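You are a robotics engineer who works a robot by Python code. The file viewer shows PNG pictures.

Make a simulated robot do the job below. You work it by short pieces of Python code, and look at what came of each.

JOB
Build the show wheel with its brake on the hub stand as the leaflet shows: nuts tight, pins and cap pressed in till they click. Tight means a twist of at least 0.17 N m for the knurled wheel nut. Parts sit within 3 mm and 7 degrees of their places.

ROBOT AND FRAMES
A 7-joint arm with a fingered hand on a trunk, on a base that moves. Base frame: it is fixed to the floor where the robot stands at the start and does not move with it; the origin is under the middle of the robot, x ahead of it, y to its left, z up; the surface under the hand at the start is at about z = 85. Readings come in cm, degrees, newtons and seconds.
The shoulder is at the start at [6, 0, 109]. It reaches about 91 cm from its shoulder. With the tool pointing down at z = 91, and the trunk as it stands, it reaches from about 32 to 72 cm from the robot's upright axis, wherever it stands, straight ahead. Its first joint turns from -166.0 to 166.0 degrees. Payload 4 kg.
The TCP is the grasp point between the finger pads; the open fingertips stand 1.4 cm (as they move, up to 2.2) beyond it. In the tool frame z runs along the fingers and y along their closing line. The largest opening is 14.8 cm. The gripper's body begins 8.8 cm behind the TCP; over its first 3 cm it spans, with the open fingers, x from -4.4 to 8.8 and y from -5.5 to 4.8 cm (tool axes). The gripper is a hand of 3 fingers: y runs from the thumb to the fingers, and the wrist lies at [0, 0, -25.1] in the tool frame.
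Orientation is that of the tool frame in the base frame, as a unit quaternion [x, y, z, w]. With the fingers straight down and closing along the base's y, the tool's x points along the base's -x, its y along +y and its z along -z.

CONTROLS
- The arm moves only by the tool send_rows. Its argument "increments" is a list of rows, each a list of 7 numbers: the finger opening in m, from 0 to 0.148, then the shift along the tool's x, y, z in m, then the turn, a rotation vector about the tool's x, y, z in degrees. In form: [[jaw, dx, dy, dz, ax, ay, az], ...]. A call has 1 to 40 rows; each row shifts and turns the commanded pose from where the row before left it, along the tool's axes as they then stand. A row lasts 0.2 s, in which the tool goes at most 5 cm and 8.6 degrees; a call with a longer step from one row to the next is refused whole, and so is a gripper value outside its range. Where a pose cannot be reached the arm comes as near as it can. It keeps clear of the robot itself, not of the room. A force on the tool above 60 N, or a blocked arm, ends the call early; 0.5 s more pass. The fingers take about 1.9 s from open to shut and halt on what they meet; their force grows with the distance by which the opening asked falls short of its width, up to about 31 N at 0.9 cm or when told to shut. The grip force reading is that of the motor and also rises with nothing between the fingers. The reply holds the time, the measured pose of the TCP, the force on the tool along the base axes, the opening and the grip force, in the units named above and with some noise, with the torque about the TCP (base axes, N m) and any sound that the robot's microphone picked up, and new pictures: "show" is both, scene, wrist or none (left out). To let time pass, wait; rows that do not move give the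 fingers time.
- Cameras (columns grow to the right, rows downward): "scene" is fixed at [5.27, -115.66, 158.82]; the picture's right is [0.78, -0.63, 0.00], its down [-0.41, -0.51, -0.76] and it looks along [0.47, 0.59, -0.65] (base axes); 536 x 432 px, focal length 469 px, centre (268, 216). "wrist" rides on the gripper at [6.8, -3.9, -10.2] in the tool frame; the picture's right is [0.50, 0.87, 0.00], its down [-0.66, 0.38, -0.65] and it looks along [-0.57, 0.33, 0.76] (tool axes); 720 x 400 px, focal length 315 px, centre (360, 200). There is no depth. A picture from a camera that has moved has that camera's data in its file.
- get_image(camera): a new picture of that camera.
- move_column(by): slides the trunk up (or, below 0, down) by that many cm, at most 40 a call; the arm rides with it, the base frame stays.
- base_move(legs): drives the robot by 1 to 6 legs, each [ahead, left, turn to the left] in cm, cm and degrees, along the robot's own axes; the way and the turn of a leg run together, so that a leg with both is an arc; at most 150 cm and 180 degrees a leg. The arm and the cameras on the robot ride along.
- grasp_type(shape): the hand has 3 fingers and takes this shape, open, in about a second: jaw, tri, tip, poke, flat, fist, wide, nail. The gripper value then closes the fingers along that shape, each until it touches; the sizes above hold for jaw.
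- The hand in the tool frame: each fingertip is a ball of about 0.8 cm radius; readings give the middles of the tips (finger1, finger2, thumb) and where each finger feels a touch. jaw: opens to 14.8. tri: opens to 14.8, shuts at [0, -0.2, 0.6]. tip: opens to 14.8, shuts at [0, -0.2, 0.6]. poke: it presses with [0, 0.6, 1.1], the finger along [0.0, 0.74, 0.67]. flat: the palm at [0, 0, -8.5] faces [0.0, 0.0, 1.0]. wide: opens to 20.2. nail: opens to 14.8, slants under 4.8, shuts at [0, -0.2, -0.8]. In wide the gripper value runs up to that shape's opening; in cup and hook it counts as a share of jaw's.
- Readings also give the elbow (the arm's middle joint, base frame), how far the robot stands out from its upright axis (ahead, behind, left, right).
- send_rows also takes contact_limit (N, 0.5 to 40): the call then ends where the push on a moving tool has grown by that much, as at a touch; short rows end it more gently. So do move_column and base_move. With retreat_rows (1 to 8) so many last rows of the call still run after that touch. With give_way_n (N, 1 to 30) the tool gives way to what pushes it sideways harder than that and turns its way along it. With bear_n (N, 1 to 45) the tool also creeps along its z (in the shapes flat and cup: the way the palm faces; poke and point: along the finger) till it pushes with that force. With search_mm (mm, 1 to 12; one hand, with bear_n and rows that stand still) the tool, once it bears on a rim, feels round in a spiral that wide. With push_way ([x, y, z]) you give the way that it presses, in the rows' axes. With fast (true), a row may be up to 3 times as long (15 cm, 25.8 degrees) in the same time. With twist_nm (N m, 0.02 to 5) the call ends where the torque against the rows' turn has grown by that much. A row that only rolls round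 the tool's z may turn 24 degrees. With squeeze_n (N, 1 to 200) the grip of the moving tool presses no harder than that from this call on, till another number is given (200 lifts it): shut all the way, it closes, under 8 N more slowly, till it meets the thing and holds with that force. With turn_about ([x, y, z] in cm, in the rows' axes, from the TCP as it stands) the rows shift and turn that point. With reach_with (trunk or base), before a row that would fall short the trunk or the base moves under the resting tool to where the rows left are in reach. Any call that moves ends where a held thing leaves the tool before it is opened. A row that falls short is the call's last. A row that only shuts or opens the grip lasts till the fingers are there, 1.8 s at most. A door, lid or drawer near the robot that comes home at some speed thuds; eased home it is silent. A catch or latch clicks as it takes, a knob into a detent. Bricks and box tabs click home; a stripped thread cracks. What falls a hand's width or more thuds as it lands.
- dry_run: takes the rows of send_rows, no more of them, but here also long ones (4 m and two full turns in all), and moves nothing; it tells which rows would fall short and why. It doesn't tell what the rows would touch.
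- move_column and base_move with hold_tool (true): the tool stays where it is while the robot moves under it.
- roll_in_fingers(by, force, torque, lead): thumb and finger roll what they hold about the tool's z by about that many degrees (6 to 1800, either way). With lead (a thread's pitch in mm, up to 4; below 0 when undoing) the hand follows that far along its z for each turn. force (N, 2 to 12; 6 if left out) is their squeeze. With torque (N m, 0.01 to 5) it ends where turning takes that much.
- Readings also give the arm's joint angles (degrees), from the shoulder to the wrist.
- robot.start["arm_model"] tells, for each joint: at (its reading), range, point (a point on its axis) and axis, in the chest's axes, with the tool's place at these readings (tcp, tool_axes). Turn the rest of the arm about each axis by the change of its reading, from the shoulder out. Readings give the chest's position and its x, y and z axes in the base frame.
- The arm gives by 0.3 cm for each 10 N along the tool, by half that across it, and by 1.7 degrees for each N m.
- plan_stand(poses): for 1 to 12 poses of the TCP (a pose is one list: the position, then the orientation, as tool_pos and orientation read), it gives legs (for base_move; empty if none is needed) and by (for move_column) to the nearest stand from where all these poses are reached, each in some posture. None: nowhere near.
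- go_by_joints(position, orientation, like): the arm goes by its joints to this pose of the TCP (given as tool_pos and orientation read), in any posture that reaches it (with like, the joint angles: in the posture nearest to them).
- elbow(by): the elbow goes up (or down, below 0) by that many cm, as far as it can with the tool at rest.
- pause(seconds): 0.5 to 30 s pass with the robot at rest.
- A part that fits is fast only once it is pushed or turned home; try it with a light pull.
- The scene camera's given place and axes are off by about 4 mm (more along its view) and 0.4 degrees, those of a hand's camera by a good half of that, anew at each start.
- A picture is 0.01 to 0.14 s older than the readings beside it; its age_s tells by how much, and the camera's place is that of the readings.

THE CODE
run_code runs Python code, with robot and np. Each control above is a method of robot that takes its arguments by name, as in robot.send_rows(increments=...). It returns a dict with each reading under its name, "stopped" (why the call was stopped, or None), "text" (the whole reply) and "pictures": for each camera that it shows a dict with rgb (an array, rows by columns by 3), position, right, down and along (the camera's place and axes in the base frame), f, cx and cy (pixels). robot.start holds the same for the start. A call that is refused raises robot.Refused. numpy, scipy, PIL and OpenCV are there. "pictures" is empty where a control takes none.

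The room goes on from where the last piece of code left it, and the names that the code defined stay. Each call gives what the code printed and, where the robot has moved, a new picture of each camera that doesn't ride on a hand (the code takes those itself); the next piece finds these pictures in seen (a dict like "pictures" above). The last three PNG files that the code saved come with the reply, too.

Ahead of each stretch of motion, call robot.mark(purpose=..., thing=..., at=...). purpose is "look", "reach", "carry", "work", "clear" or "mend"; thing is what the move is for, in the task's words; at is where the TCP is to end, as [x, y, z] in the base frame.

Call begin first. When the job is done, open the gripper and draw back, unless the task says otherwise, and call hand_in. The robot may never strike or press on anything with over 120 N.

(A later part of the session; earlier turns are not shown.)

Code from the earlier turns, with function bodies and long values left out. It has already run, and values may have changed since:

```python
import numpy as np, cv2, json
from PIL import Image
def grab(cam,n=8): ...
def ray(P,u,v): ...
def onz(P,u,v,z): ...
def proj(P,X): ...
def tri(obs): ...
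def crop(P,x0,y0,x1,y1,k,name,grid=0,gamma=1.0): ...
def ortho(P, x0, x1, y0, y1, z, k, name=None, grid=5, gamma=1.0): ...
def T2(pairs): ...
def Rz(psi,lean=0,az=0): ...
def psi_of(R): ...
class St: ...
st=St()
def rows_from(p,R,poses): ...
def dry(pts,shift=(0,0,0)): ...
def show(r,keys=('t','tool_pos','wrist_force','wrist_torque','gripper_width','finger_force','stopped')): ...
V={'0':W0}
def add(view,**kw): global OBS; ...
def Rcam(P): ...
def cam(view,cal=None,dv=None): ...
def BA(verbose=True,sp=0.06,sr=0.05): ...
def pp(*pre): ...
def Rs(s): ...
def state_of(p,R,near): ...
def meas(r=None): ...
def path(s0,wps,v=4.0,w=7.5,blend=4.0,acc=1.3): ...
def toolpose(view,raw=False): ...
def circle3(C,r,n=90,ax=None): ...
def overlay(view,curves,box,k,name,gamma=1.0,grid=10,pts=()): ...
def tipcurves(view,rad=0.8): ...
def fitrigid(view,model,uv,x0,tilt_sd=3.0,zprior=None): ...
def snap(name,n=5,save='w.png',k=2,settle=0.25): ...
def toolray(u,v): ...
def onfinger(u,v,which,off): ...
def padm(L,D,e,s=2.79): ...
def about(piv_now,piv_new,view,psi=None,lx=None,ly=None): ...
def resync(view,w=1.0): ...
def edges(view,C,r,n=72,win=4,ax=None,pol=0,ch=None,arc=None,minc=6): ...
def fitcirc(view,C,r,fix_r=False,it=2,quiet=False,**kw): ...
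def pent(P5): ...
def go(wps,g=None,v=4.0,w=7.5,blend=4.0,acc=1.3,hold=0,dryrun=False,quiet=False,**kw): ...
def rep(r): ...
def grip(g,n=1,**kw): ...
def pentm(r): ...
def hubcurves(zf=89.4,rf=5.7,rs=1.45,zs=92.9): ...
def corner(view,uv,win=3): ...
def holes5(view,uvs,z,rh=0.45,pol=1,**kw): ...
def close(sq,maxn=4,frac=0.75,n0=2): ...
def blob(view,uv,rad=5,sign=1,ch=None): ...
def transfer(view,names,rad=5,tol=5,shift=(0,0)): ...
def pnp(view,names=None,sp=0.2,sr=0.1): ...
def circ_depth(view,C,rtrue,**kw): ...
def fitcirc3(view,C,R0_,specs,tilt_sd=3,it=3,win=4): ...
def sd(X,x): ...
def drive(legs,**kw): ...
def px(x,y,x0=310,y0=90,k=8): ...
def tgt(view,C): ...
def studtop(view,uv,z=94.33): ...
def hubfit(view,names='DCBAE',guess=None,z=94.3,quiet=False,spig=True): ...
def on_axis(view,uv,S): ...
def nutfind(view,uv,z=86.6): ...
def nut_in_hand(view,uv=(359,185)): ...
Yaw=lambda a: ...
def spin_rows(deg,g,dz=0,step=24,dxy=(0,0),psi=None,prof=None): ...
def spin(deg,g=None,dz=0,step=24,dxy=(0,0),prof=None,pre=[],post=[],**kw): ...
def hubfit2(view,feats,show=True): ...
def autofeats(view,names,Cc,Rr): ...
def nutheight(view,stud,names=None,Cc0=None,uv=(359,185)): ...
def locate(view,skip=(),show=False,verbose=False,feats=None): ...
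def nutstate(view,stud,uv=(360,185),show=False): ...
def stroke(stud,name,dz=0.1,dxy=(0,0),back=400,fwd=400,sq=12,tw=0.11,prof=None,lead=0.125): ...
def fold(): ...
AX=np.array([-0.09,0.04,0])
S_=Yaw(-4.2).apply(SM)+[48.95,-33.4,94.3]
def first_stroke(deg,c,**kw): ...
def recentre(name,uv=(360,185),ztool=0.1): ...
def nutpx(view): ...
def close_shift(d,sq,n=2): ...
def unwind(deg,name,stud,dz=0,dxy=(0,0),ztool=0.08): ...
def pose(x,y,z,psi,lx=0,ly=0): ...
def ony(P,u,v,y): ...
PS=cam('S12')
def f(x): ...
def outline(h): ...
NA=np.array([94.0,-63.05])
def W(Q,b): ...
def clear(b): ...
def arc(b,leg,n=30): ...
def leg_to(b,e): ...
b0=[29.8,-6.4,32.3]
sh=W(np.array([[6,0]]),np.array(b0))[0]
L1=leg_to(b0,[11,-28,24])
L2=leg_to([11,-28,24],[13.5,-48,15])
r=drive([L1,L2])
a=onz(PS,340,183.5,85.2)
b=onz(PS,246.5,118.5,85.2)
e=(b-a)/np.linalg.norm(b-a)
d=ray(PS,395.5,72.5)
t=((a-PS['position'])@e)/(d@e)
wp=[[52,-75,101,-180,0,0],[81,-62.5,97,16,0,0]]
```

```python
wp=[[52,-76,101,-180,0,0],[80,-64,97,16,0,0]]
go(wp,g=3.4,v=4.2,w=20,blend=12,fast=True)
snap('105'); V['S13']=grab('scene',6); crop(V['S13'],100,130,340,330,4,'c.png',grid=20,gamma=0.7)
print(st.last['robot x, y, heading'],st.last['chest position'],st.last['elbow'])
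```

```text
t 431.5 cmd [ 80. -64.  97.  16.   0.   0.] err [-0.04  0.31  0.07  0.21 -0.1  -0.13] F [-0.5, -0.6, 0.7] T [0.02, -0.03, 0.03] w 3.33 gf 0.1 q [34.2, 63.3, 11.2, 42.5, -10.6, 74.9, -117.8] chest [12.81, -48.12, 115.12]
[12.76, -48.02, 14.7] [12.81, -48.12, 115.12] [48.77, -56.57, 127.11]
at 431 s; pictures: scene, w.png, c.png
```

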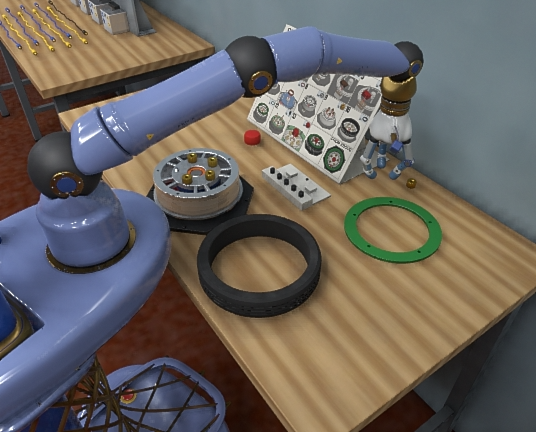

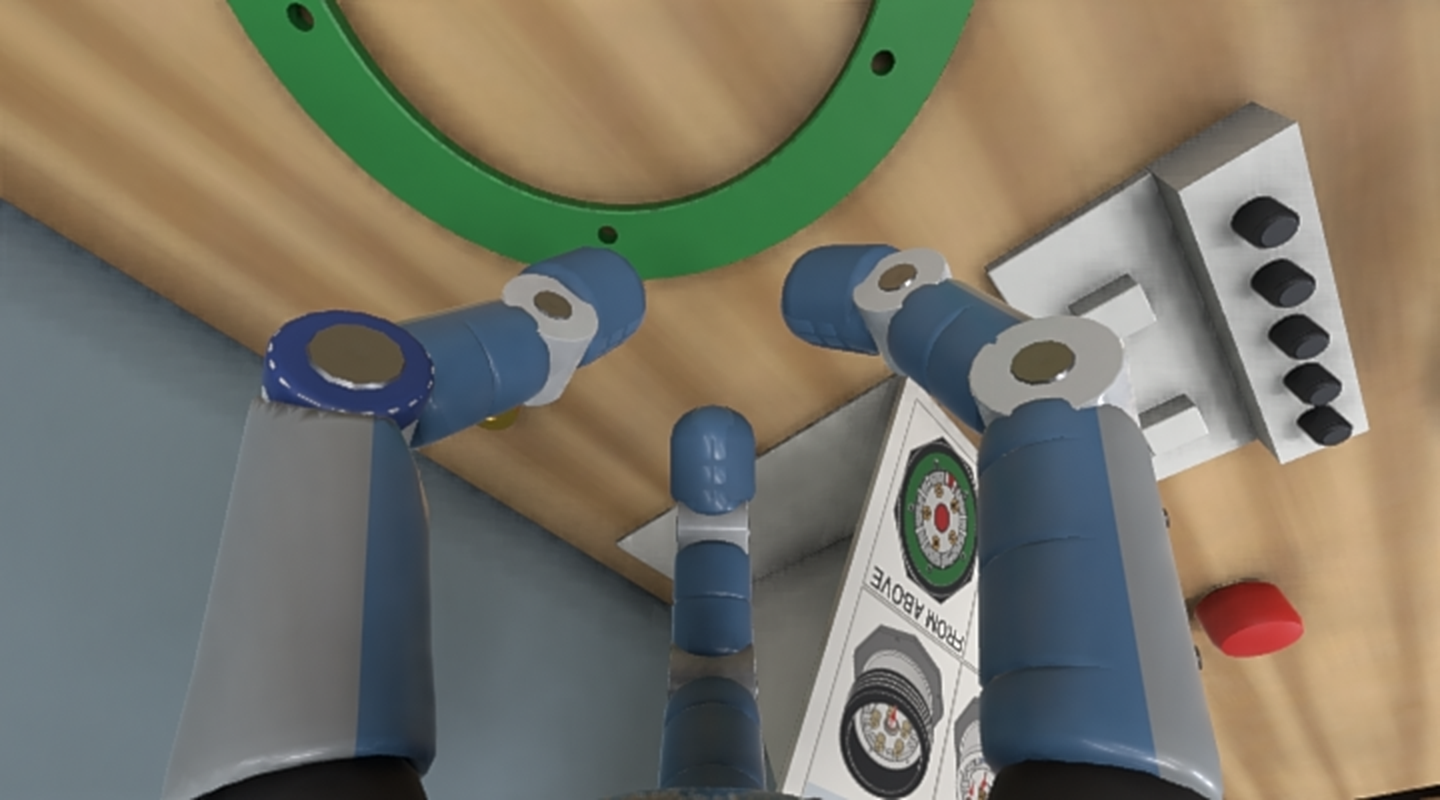

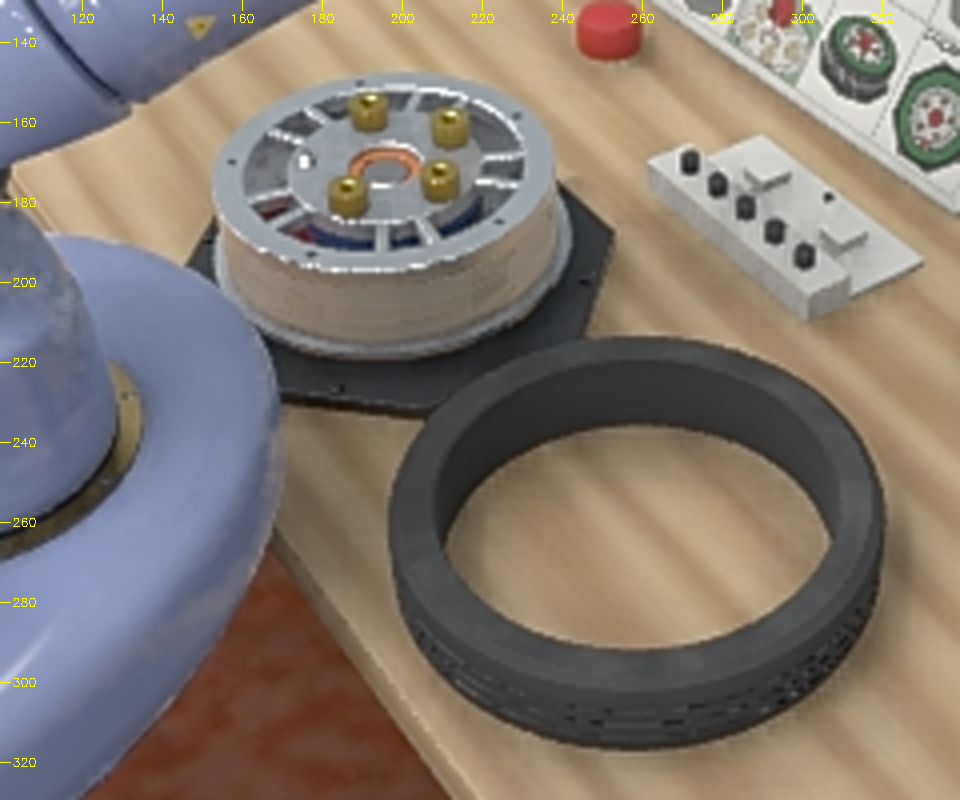

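```python
PS=cam('S13'); b=np.array([12.8,-48.1,14.7])
pts=[(130,190),(147,196),(160,207),(168,222),(170.5,238),(169,254),(163,270),(153,286),(140,304),(125,321)]
for z in (91,93.3,95,97): print(z,[np.round(Yaw(-b[2]).apply(onz(PS,u,v,z)-[b[0],b[1],0])[:2],1).tolist() for u,v in pts])
for e in ([19.2,-48.1,14.7],[19.0,-48.1,14.7]): print(e,{k:round(float(v),1) for k,v in clear(e).items()})
P=cam('105'); print([np.round(onz(P,*uv,85.2),1).tolist() for uv in [(0,99),(130,179),(210,227),(335,301)]], 'nut',onz(P,248,215,86.75))
```

```text
91 [[26.3, 14.9], [27.1, 9.9], [26.1, 4.6], [23.6, -0.6], [20.3, -4.6], [16.8, -7.8], [13.1, -10.0], [9.1, -11.5], [4.7, -12.7], [0.6, -13.5]]
93.3 [[24.6, 12.2], [25.4, 7.4], [24.4, 2.3], [22.0, -2.7], [18.8, -6.6], [15.4, -9.7], [11.8, -11.8], [8.0, -13.2], [3.8, -14.5], [-0.2, -15.2]]
95 [[23.3, 10.2], [24.1, 5.6], [23.1, 0.6], [20.8, -4.3], [17.7, -8.1], [14.4, -11.1], [10.8, -13.2], [7.1, -14.5], [3.0, -15.7], [-0.9, -16.4]]
97 [[21.8, 7.9], [22.5, 3.4], [21.6, -1.5], [19.3, -6.1], [16.4, -9.9], [13.2, -12.7], [9.7, -14.7], [6.1, -16.1], [2.1, -17.2], [-1.6, -17.9]]
[19.2, -48.1, 14.7] {'tyre': 1.4, 'rim': 1.5, 'leg': 12.9, 'net': 13.9, 'reach': 70.9}
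[19.0, -48.1, 14.7] {'tyre': 1.6, 'rim': 1.7, 'leg': 12.9, 'net': 14.1, 'reach': 71.1}
[[99.6, -80.9, 85.2], [100.3, -71.5, 85.2], [100.7, -63.7, 85.2], [101.6, -45.8, 85.2]] nut [ 95.014 -62.499  86.75 ]
at 431 s; pictures: none, as the robot has not moved
```

```python
r=drive([[6.0,-1.45,0]]); b=np.array([r['chest position'][0],r['chest position'][1],r['robot x, y, heading'][2]]); print(b,clear(b))
snap('106')
sh=W(np.array([[6,0]]),b)[0]; u=(NA-sh); D=np.linalg.norm(u); u/=D; print(D,u)
```

```text
t 435.4 cmd [ 86.1  -63.8   97.07  15.86   0.     0.  ] err [-0.03  0.11 -0.08  0.02  0.02 -0.11] F [-1.2, 0.4, 0.2] T [0.01, -0.01, -0.01] w 3.33 gf 0.0 q [34.2, 63.2, 11.2, 42.8, -10.5, 74.7, -117.6] chest [18.97, -48.08, 115.09]
[19.03, -47.76, 14.8] [67.2, 33.6, 30.5, 38.9]
[ 18.97 -48.08  14.8 ] {'tyre': np.float64(1.600112588478055), 'rim': np.float64(1.6943592139939625), 'leg': np.float64(12.943574327352717), 'net': np.float64(14.087390217124142), 'reach': np.float64(71.16882020795114)}
71.16882020795114 [ 0.973 -0.232]
at 435 s; pictures: scene, w.png
```

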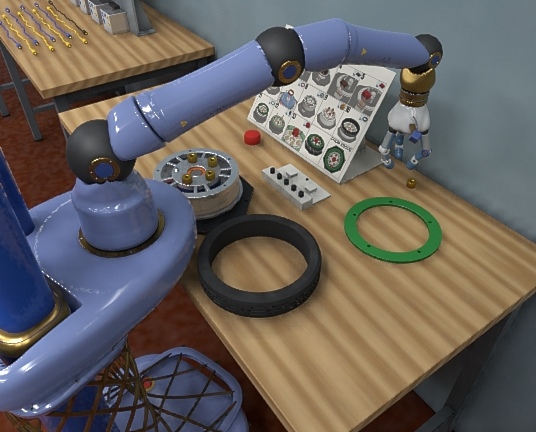

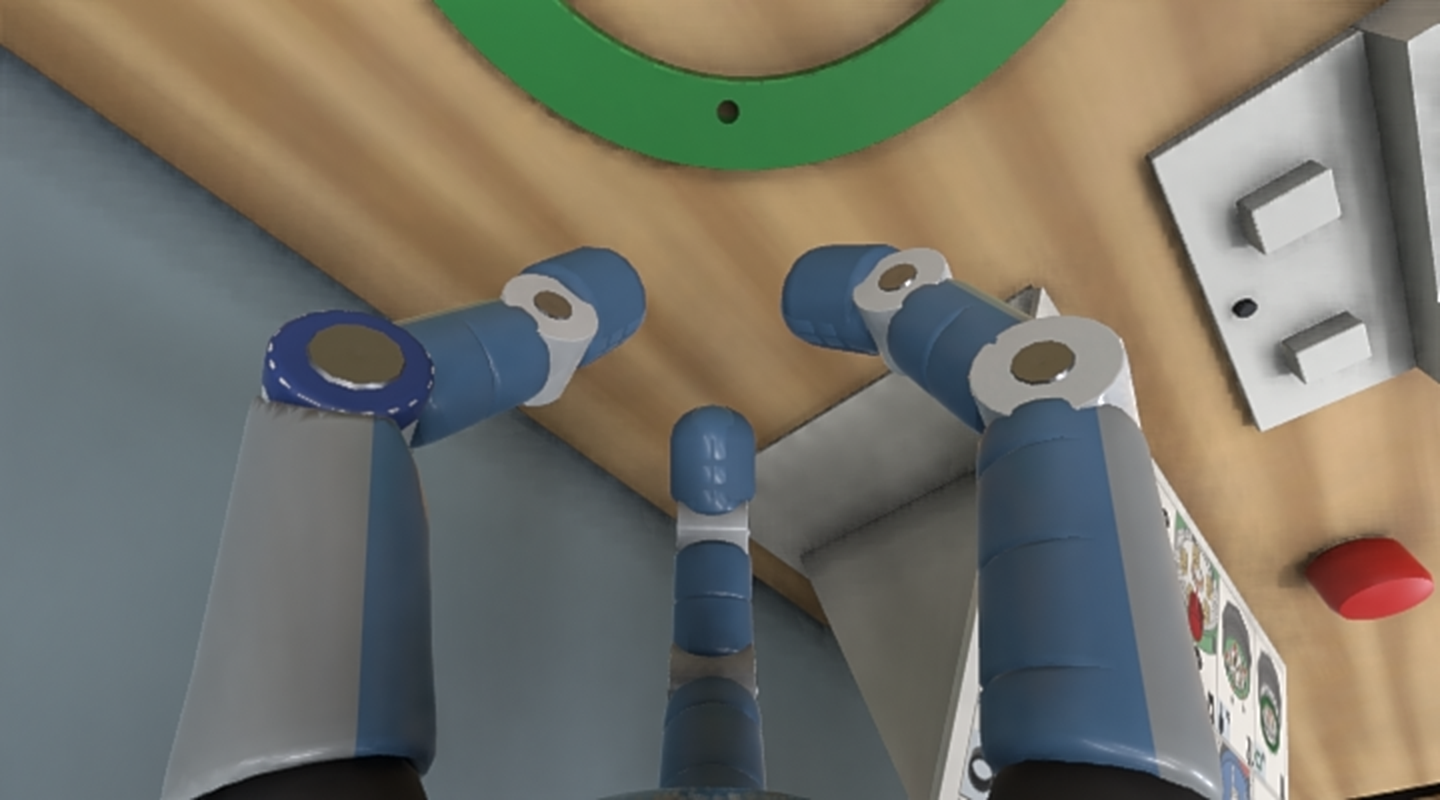

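```python
fold()
for th in (12,12.5,13):
    go([[93.2,-62.9,90.3,16.5,th*u[0],th*u[1]],[94.1,-63.1,86.7]],v=3,blend=2,dryrun=True)
th=13
go([[92.6,-62.8,92.5,16.5,th*u[0],th*u[1]],[93.2,-62.9,90.4]],g=3.4,v=3,w=6,blend=2)
snap('107')
```

```text
6 every row is in reach
fingertips at the last pose, as now bent (base frame): [[92.0, -62.6, 85.7], [96.0, -61.4, 86.5], [95.0, -65.5, 86.4]]
6 every row is in reach
fingertips at the last pose, as now bent (base frame): [[92.0, -62.6, 85.7], [96.0, -61.4, 86.5], [95.0, -65.5, 86.5]]
6 every row is in reach
fingertips at the last pose, as now bent (base frame): [[92.0, -62.6, 85.6], [96.0, -61.4, 86.5], [95.0, -65.6, 86.5]]
t 436.8 cmd [ 93.2  -62.9   90.4   16.5   12.65  -3.01] err [ 0.02  0.01 -0.05 -0.19 -0.18  0.16] F [0.3, -0.3, 0.1] T [0.03, -0.05, -0.01] w 3.35 gf 0.0 q [31.6, 72.3, 10.9, 37.5, -11.8, 58.0, -116.0] chest [18.95, -48.08, 115.09]
at 437 s; pictures: scene, w.png
```

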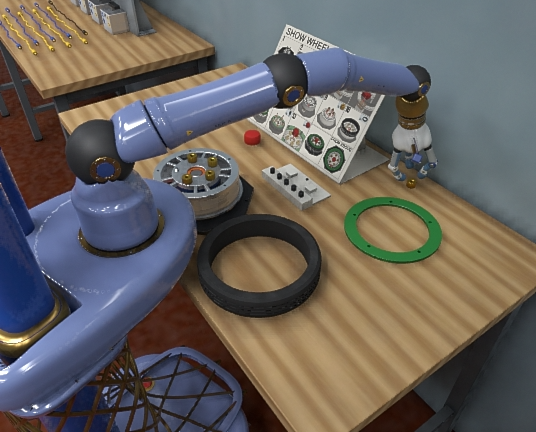

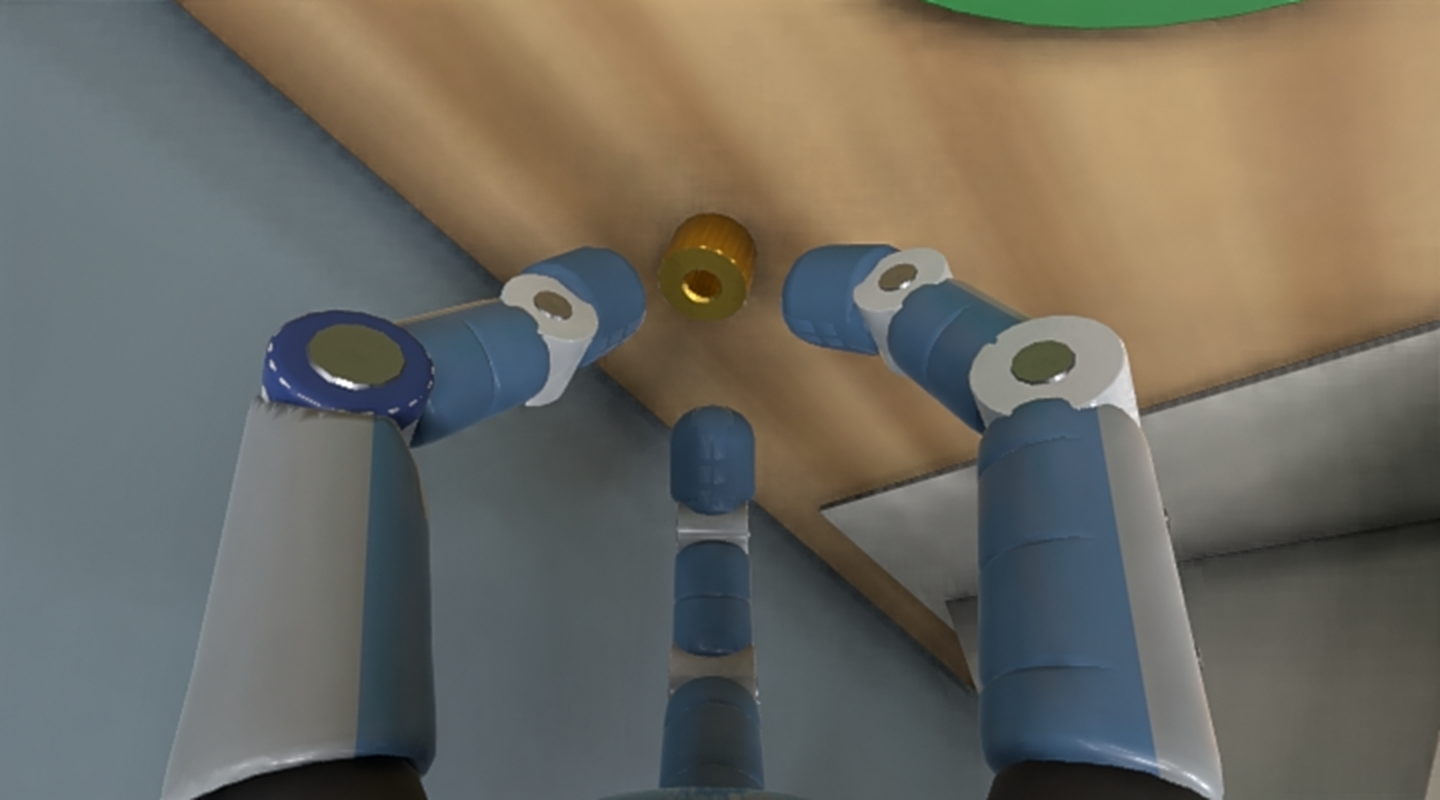

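```python
C=nutfind('107',(351,142.5),86.7); p,R=toolpose('107'); print(p)
def state_for_ball(B,th,view):
    """commanded state that puts the centre of the three tips at B (as seen in view), with lean th"""
    p,R=toolpose(view); s=st.s.copy(); s[4:]=th*u; dR=Rs(s)*Rs(st.s).inv()
    s[:3]=st.s[:3]+(np.array(B)-(dR*R).apply(AX+[0,0,0.75])-p); return s
th=12; B=np.r_[C[:2],C[2]-0.62+2.45*np.sin(np.radians(th))]
s1=state_for_ball(B+[-0.2,0.05,1.8],th,'107'); s2=state_for_ball(B,th,'107'); print(s1,s2)
go([s1,s2],v=1.5,acc=0.8,blend=0.8,dryrun=True)
r=go([s1,s2],v=1.5,acc=0.8,blend=0.8)
snap('108'); crop(V['108'],290,110,430,230,7,'c.png',grid=10); Cn=nut_in_hand('108',nutpx('108')); p,R=toolpose('108'); print(Cn-(p+R.apply(AX+[0,0,0.75])))
```

```text
nut [ 94.618 -63.161  86.447] [ 94.698 -63.095  86.306] on plane [ 94.437 -63.263  86.7  ]
[ 93.191 -63.072  90.265]
[ 94.242 -62.935  88.923  16.5    11.673  -2.783] [ 94.442 -62.985  87.123  16.5    11.673  -2.783]
4 every row is in reach
fingertips at the last pose, as now bent (base frame): [[92.3, -62.5, 86.1], [96.4, -61.3, 86.9], [95.3, -65.4, 86.8]]
t 438.4 cmd [ 94.44 -62.99  87.12  16.5   11.67  -2.78] err [-0.07  0.14 -0.12  0.04  0.01 -0.16] F [0.5, -0.2, 0.4] T [-0.01, -0.02, -0.01] w 3.35 gf 0.1 q [28.3, 89.7, 7.6, 7.8, -8.1, 70.4, -118.9] chest [18.87, -48.07, 115.7]
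nut in tool [-0.171 -0.208  0.637]
[ 0.12  -0.208  0.152]
at 438 s; pictures: scene, w.png, c.png
```

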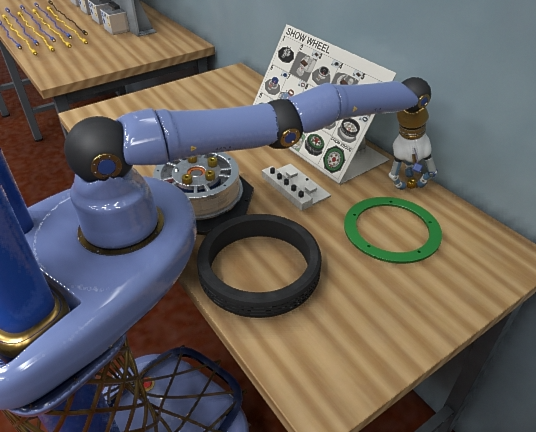

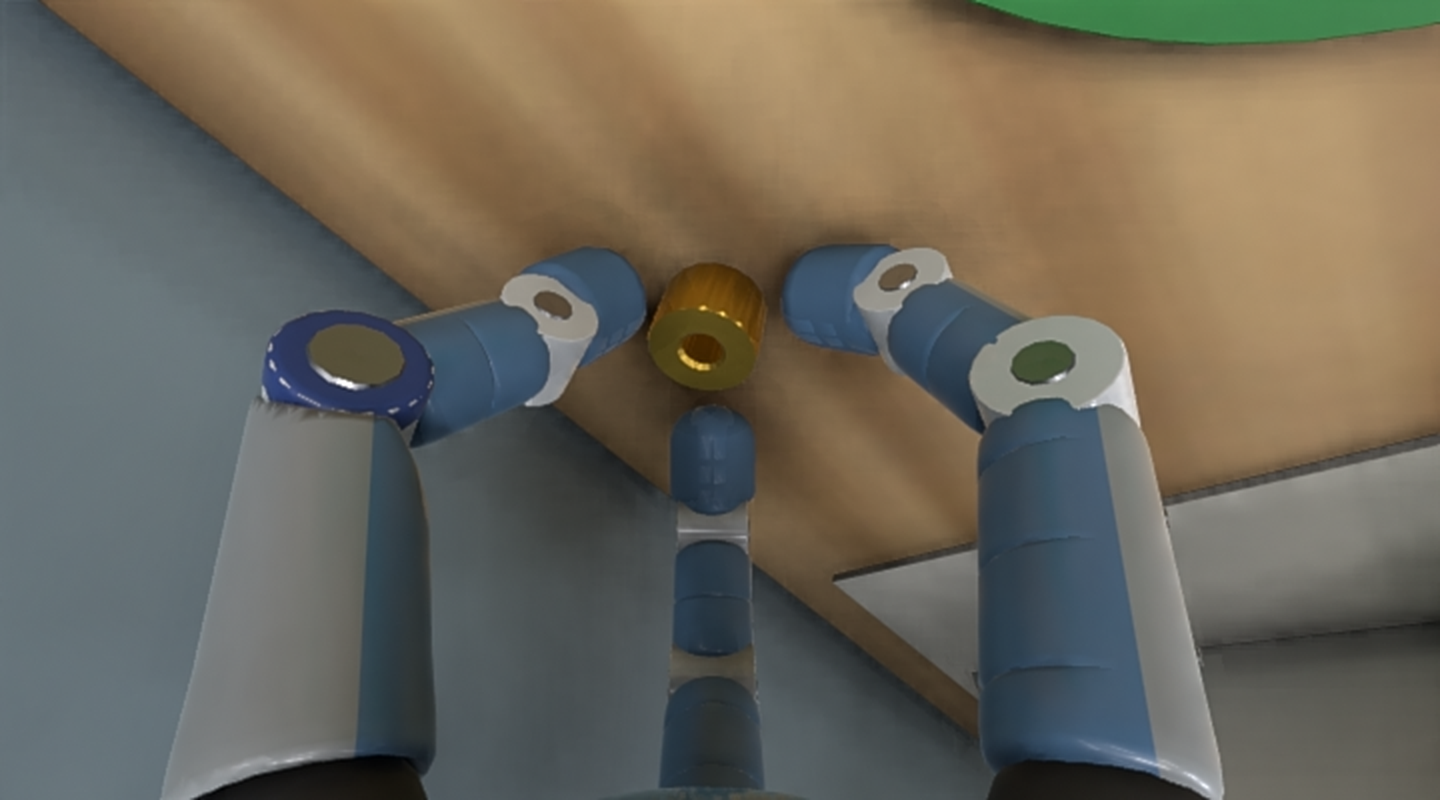

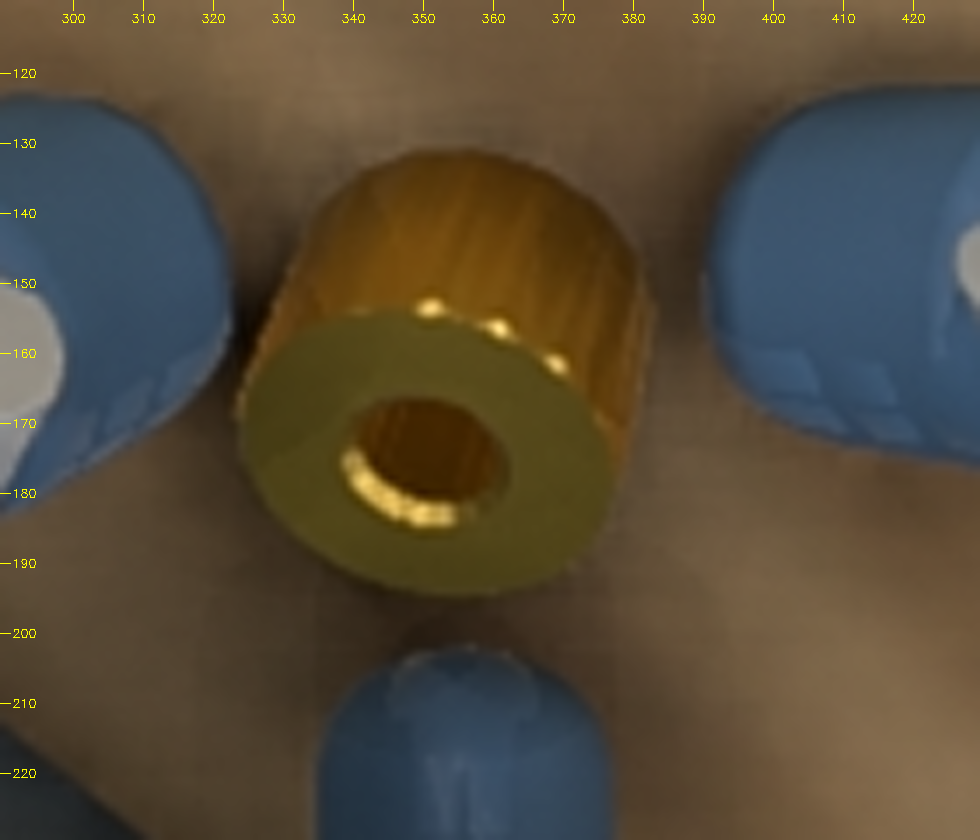

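```python
top=Cn[2]; B0=np.r_[Cn[0]-0.15,Cn[1],top-0.65+2.1*np.sin(np.radians(12))]
wps=[state_for_ball(B0,12,'108')]
for f in (0.25,0.5,0.75,1.0):
    th=12*(1-f); B=np.r_[B0[:2]-5.9*f*u,top-0.62+2.1*np.sin(np.radians(th))]; wps.append(state_for_ball(B,th,'108'))
print(np.round(wps,2))
robot.mark(purpose='carry',thing='wheel nut 5',at=wps[-1][:3].round(1).tolist())
t=Rs(st.s).inv().apply(wps[0][:3]-st.s[:3])/100
rows=[[0.026,*t,0,0,0],[0.026,0,0,0,0,0,0]]
S,seg=path(wps[0],wps[1:],0.9,2.0,0.3,0.3); rows+=rows_from(wps[0][:3],Rs(wps[0]),[(s[:3],Rs(s),2.6) for s in S]); print(len(rows),robot.dry_run(increments=rows)['text'])
r=robot.send_rows(increments=rows); st.last=r; st.s=wps[-1].copy(); st.g=2.6; rep(r); print(r['fingertips'])
snap('109'); crop(V['109'],290,110,430,230,7,'c.png',grid=10); Cn=nut_in_hand('109',nutpx('109'))
```

```text
[[ 94.41 -63.19  87.06  16.5   11.67  -2.78]
 [ 93.01 -62.86  86.99  16.5    8.75  -2.09]
 [ 91.62 -62.53  86.89  16.5    5.84  -1.39]
 [ 90.22 -62.19  86.79  16.5    2.92  -0.7 ]
 [ 88.82 -61.86  86.68  16.5    0.    -0.  ]]
11 every row is in reach
fingertips at the last pose, as now bent (base frame): [[86.5, -61.3, 86.1], [90.7, -60.1, 86.1], [89.6, -64.3, 86.1]]
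t 441.9 cmd [ 88.82 -61.86  86.68  16.5    0.    -0.  ] err [-0.07  0.25  0.12  0.05 -0.21 -0.15] F [0.6, 0.0, -0.1] T [0.01, -0.02, 0.04] w 2.31 gf 0.6 q [29.7, 80.2, 7.8, 27.1, -8.1, 73.1, -117.8] chest [18.86, -48.07, 115.7]
    {'touch': [None, [-1.42, 0.49, 0.6], [-0.2, -1.5, 0.63]]}
[[1.4, 0.78, 0.5], [-1.71, 1.2, 0.61], [0.05, -2.08, 0.6]]
nut in tool [-0.844 -0.478  0.181]
at 442 s; pictures: scene, w.png, c.png
```

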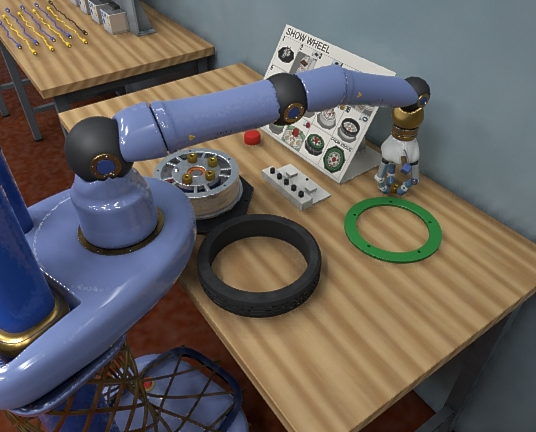

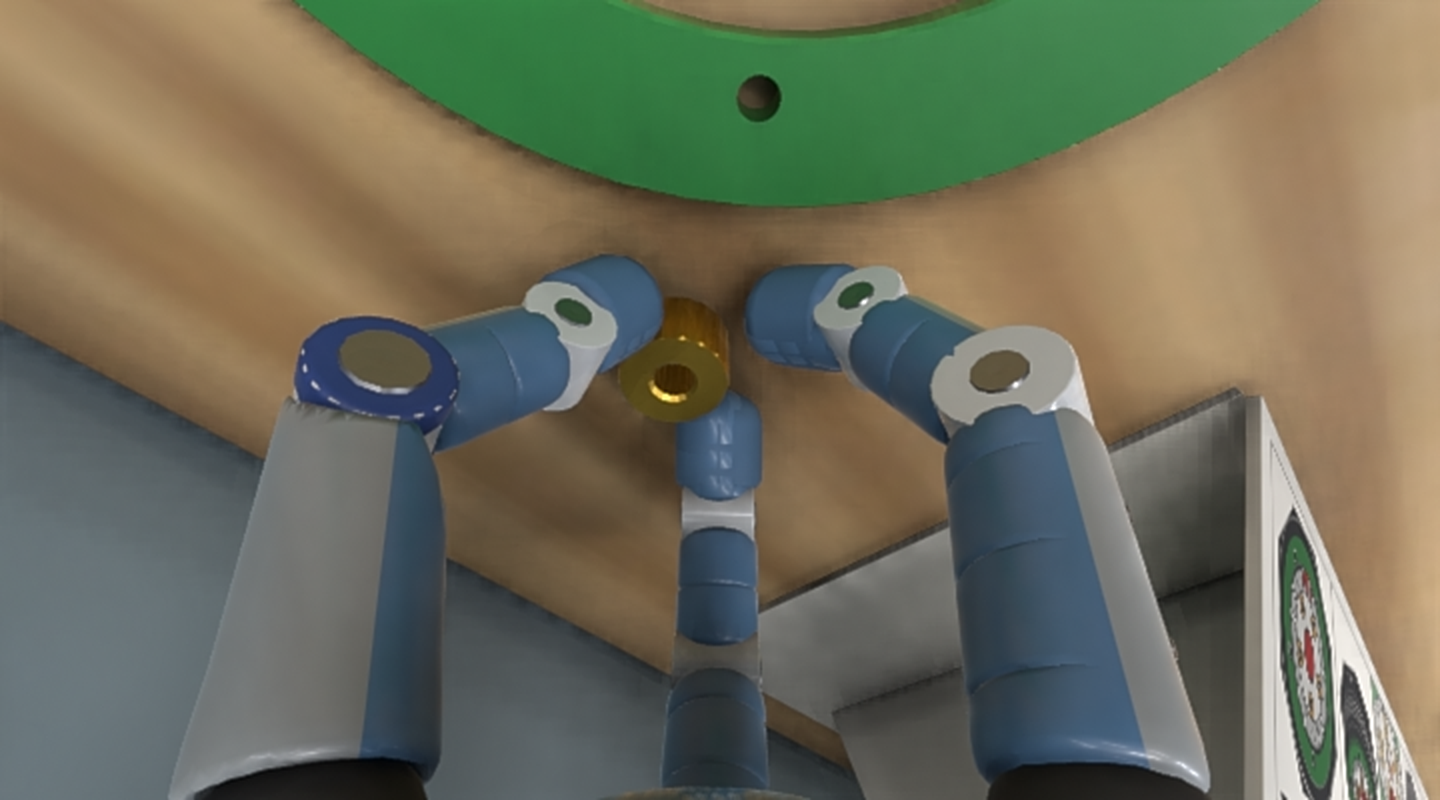

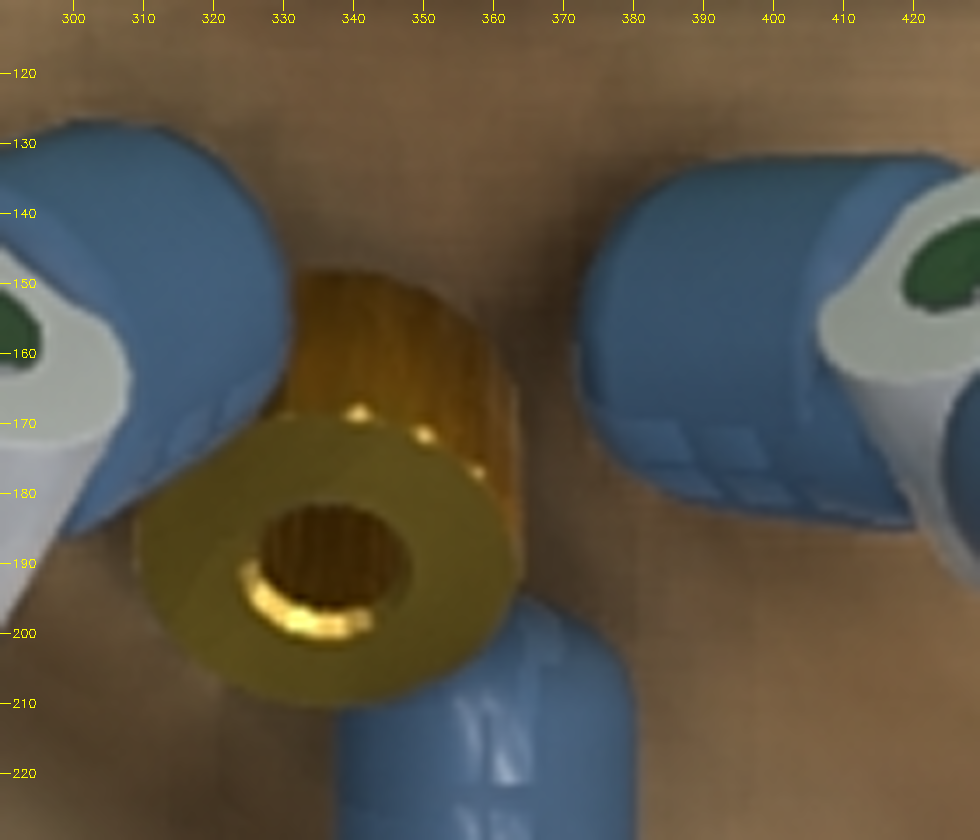

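```python
robot.mark(purpose='reach',thing='wheel nut 5',at=[Cn[0],Cn[1],86.7])
r=grip(3.4,n=1)
snap('110',save=None); Cn=nut_in_hand('110',(337,190))
s1=state_for_ball(np.r_[Cn[:2],Cn[2]-0.58],2.2,'110'); print(s1)
go([s1],v=0.6,acc=0.4,dryrun=True)
r=go([s1],v=0.6,acc=0.4)
snap('111',save=None); Cn=nut_in_hand('111',nutpx('111')); crop(V['111'],290,110,430,230,7,'c.png',grid=10)
```

```text
t 443.2 cmd [ 88.82 -61.86  86.68  16.5    0.    -0.  ] err [-0.07  0.25  0.08  0.05 -0.21 -0.15] F [0.06, 0.04, 0.2] T [0.03, 0.0, -0.03] w 3.25 gf 0.0 q [29.7, 80.2, 7.8, 27.1, -8.1, 73.1, -117.8] chest [18.87, -48.07, 115.7]
   tips [[2.09, 1.21, 0.6], [-2.09, 1.3, 0.62], [0.04, -2.51, 0.55]] r [2.41 2.46 2.51]
nut in tool [-0.672 -0.559 -0.081]
[ 89.527 -62.262  86.93   16.5     2.14   -0.51 ]
3 every row is in reach
fingertips at the last pose, as now bent (base frame): [[87.1, -61.5, 86.4], [91.1, -60.2, 86.5], [90.2, -64.5, 86.5]]
t 444.1 cmd [ 89.53 -62.26  86.93  16.5    2.14  -0.51] err [-0.14  0.23  0.17 -0.06 -0.    0.12] F [-0.2, -0.2, 0.5] T [0.0, 0.02, -0.01] w 3.31 gf 0.0 q [30.1, 79.0, 7.9, 29.2, -8.1, 70.0, -118.0] chest [18.85, -48.07, 115.7]
nut in tool [-0.346  0.161  0.533]
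at 444 s; pictures: scene, c.png
```

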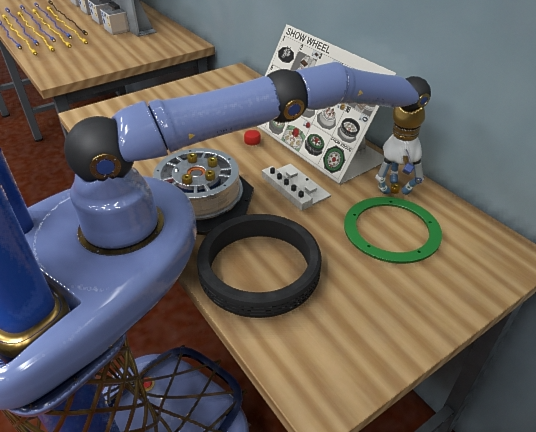

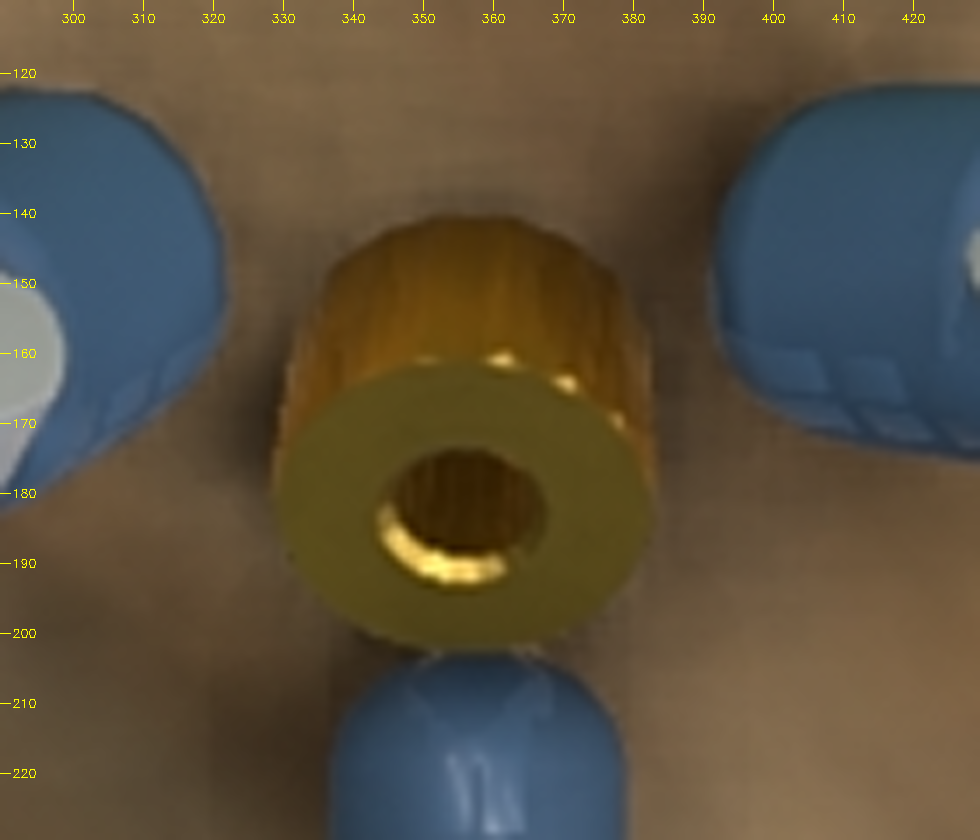

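```python
p,R=toolpose('111'); d=Cn-R.apply(AX+[0,0,0.14])-p; print(d)
t=Rs(st.s).inv().apply(d)/100
r=robot.send_rows(increments=[[0.034,*t,0,0,0],[0,0,0,0,0,0,0],[0,0,0,0,0,0,0]],squeeze_n=12); st.last=r; st.g=0; st.s[:3]+=d; rep(r); print(r['fingertips'])
if r['finger_force']<7: r=grip(0,n=2)
snap('112'); Cn=nut_in_hand('112',nutpx('112'))
```

```text
[ 0.225  0.186 -0.386]
t 445.4 cmd [ 89.75 -62.08  86.54  16.5    2.14  -0.51] err [-0.21  0.34  0.13 -0.06 -0.11  0.11] F [-0.12, -0.4, 0.18] T [0.0, -0.02, 0.01] w 1.72 gf 8.7 q [29.7, 80.3, 7.9, 27.2, -8.1, 70.7, -117.9] chest [18.87, -48.07, 115.7]
    {'touch': [[0.98, 0.73, 0.58], [-0.92, 0.55, 0.68], [0.03, -1.1, 0.61]]}
[[1.51, 0.88, 0.61], [-1.37, 0.95, 0.55], [0.01, -1.67, 0.64]]
nut in tool [-0.016  0.169  0.043]
at 445 s; pictures: scene, w.png
```

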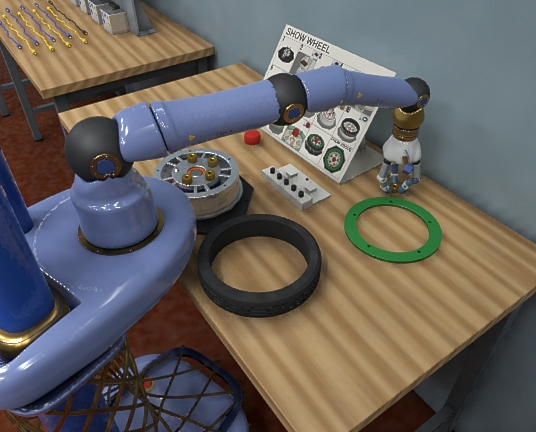

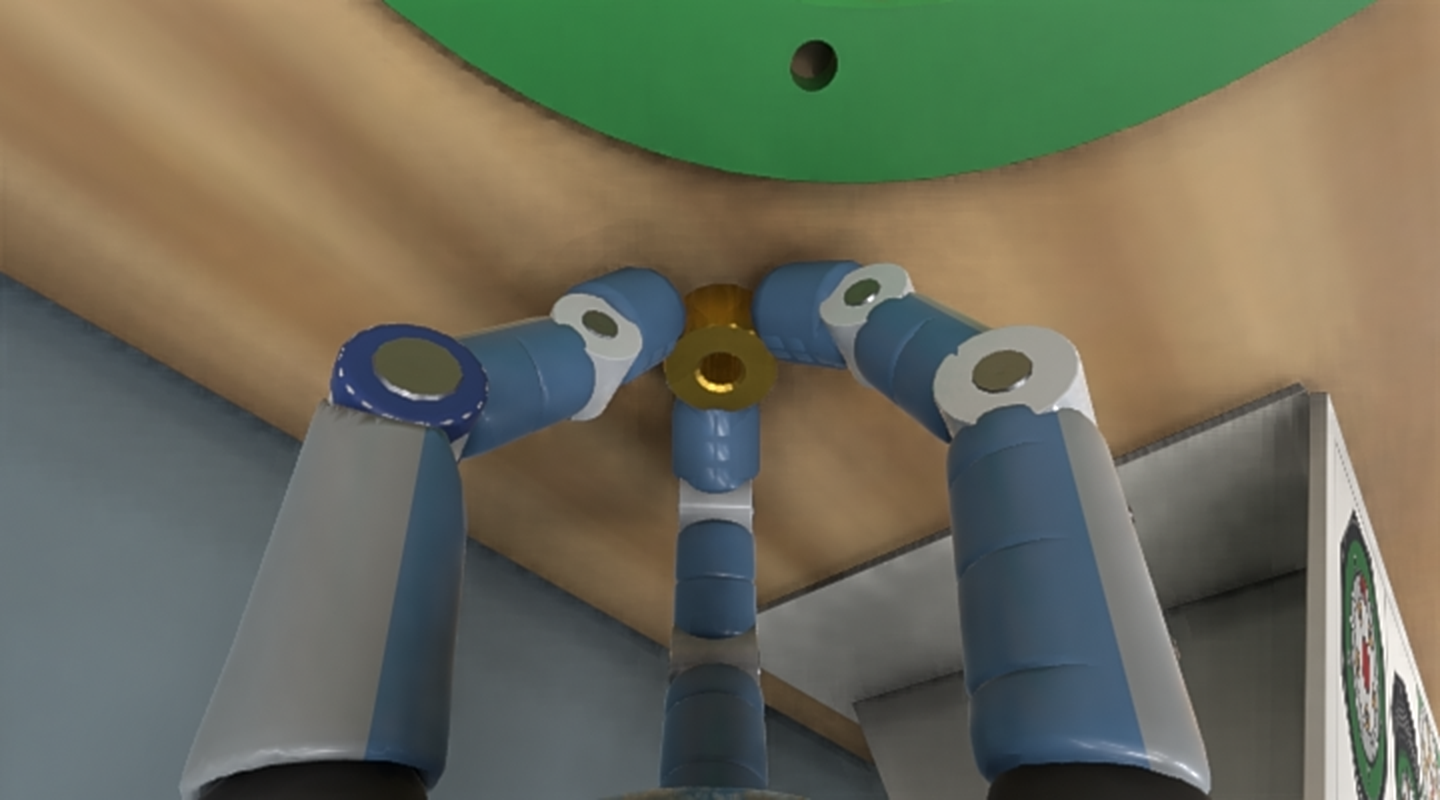

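```python
b=np.array([18.9,-48.07,14.8]); L=leg_to(b,[12.1,-47.2,5]); C_=[clear(a) for a in arc(b,L)]; print(L,{k:round(float(min(c[k] for c in C_)),1) for k in C_[0]})
robot.mark(purpose='carry',thing='wheel nut 5',at=[S_[2,0],S_[2,1],95.3])
go([[87.5,-61.6,92,16.5,0,0]],v=2.5,w=3)
r=drive([L]); print(r['chest position'])
snap('113',save=None); Cn=nut_in_hand('113',nutpx('113')); 
overlay('113',[circle3(Cn,1.165),circle3(Cn-[0,0,1.57],1.165)],(300,115,410,225),8,'d.png')
wp=[[70,-61,100,40],[S_[2,0],S_[2,1],98.4,105]]
go(wp,v=4.5,w=8.2,blend=8,dryrun=True)
```

```text
[-6.56, 2.03, np.float64(-9.8)] {'tyre': 1.7, 'rim': 1.7, 'leg': 12.0, 'net': 14.2, 'reach': 71.2}
t 446.7 cmd [ 87.5 -61.6  92.   16.5   0.    0. ] err [-0.12  0.21  0.19 -0.17  0.11  0.02] F [-0.4, 0.1, 0.2] T [0.0, 0.0, 0.01] w 1.71 gf 8.6 q [30.7, 68.7, 8.0, 41.2, -8.0, 70.2, -116.9] chest [18.88, -48.09, 115.7]
    {'touch': [[0.9, 0.71, 0.58], [-1.01, 0.67, 0.59], [-0.01, -1.04, 0.54]]}
t 448.1 cmd [ 77.49 -71.6   92.04   6.97   0.     0.  ] err [-0.03  0.04 -0.01  0.03 -0.11 -0.01] F [0.5, 0.2, -0.2] T [-0.01, 0.0, 0.0] w 1.71 gf 8.9 q [30.6, 69.1, 8.0, 40.4, -8.0, 70.9, -116.9] chest [12.1, -47.13, 115.72]
    {'touch': [[1.01, 0.65, 0.57], [-1.04, 0.75, 0.49], [0.01, -0.97, 0.57]]}
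[12.07, -47.0, 5.0] [68.4, 31.3, 30.5, 36.4]
[12.1, -47.13, 115.72]
nut in tool [-0.123  0.255  0.2  ]
16 every row is in reach
fingertips at the last pose, as now bent (base frame): [[44.9, -32.1, 98.1], [44.1, -29.2, 98.1], [46.9, -30.0, 98.1]]
at 448 s; pictures: scene, d.png
```

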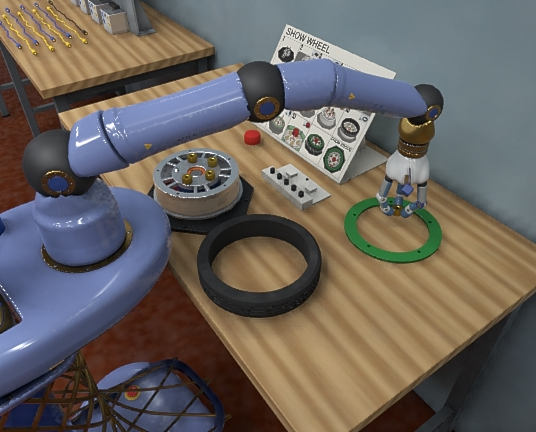

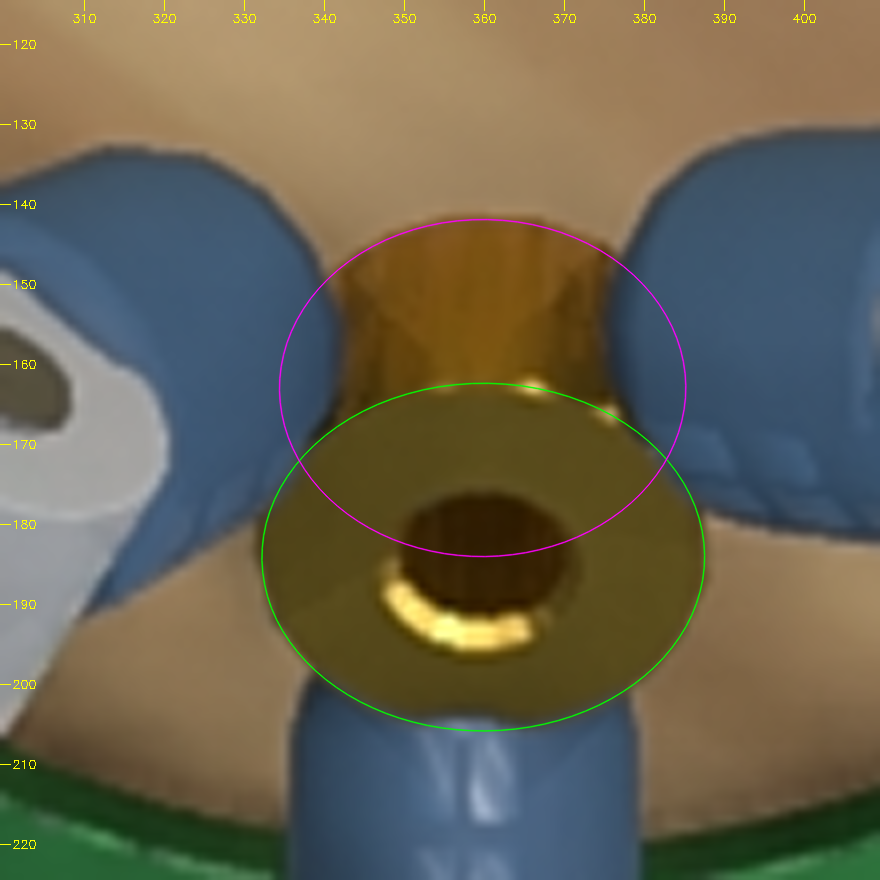

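```python
wp=[[68,-60,100,45],[S_[2,0]+0.1,S_[2,1]+0.1,98.4,116]]
go(wp,v=4.5,w=8.2,blend=8)
print(st.last["joints allow a turn about the tool's z of"])
snap('114'); S,Cn,X=nutstate('114','B',uv=nutpx('114'),show=True)
```

```text
t 451.7 cmd [ 45.54 -30.33  98.4  116.     0.     0.  ] err [-0.11 -0.15  0.32 -0.01 -0.12 -0.19] F [0.2, -0.5, -1.2] T [0.02, 0.0, 0.02] w 1.75 gf 12.3 q [16.2, 15.3, 45.4, 133.4, -18.2, 37.2, -157.9] chest [12.09, -47.12, 115.72]
    {'touch': [[0.94, 0.75, 0.48], [-1.06, 0.7, 0.65], [-0.2, -0.92, 0.58]]}
[360.0, -60.0]
hub [ 48.852 -33.393  94.328  -4.4     0.298  -0.271] sd [0.016 0.017 0.031] {'hC': 0.4, 'hA': 0.5, 'nC': 1.8, 'nA': 1.0}
stud-nut [ 0.3   0.01 -4.24] height on axis 4.54 nut in tool [-0.25  0.27  0.15] on axis [-0.03  0.15 -0.16]
at 452 s; pictures: scene, w.png, c.png
```

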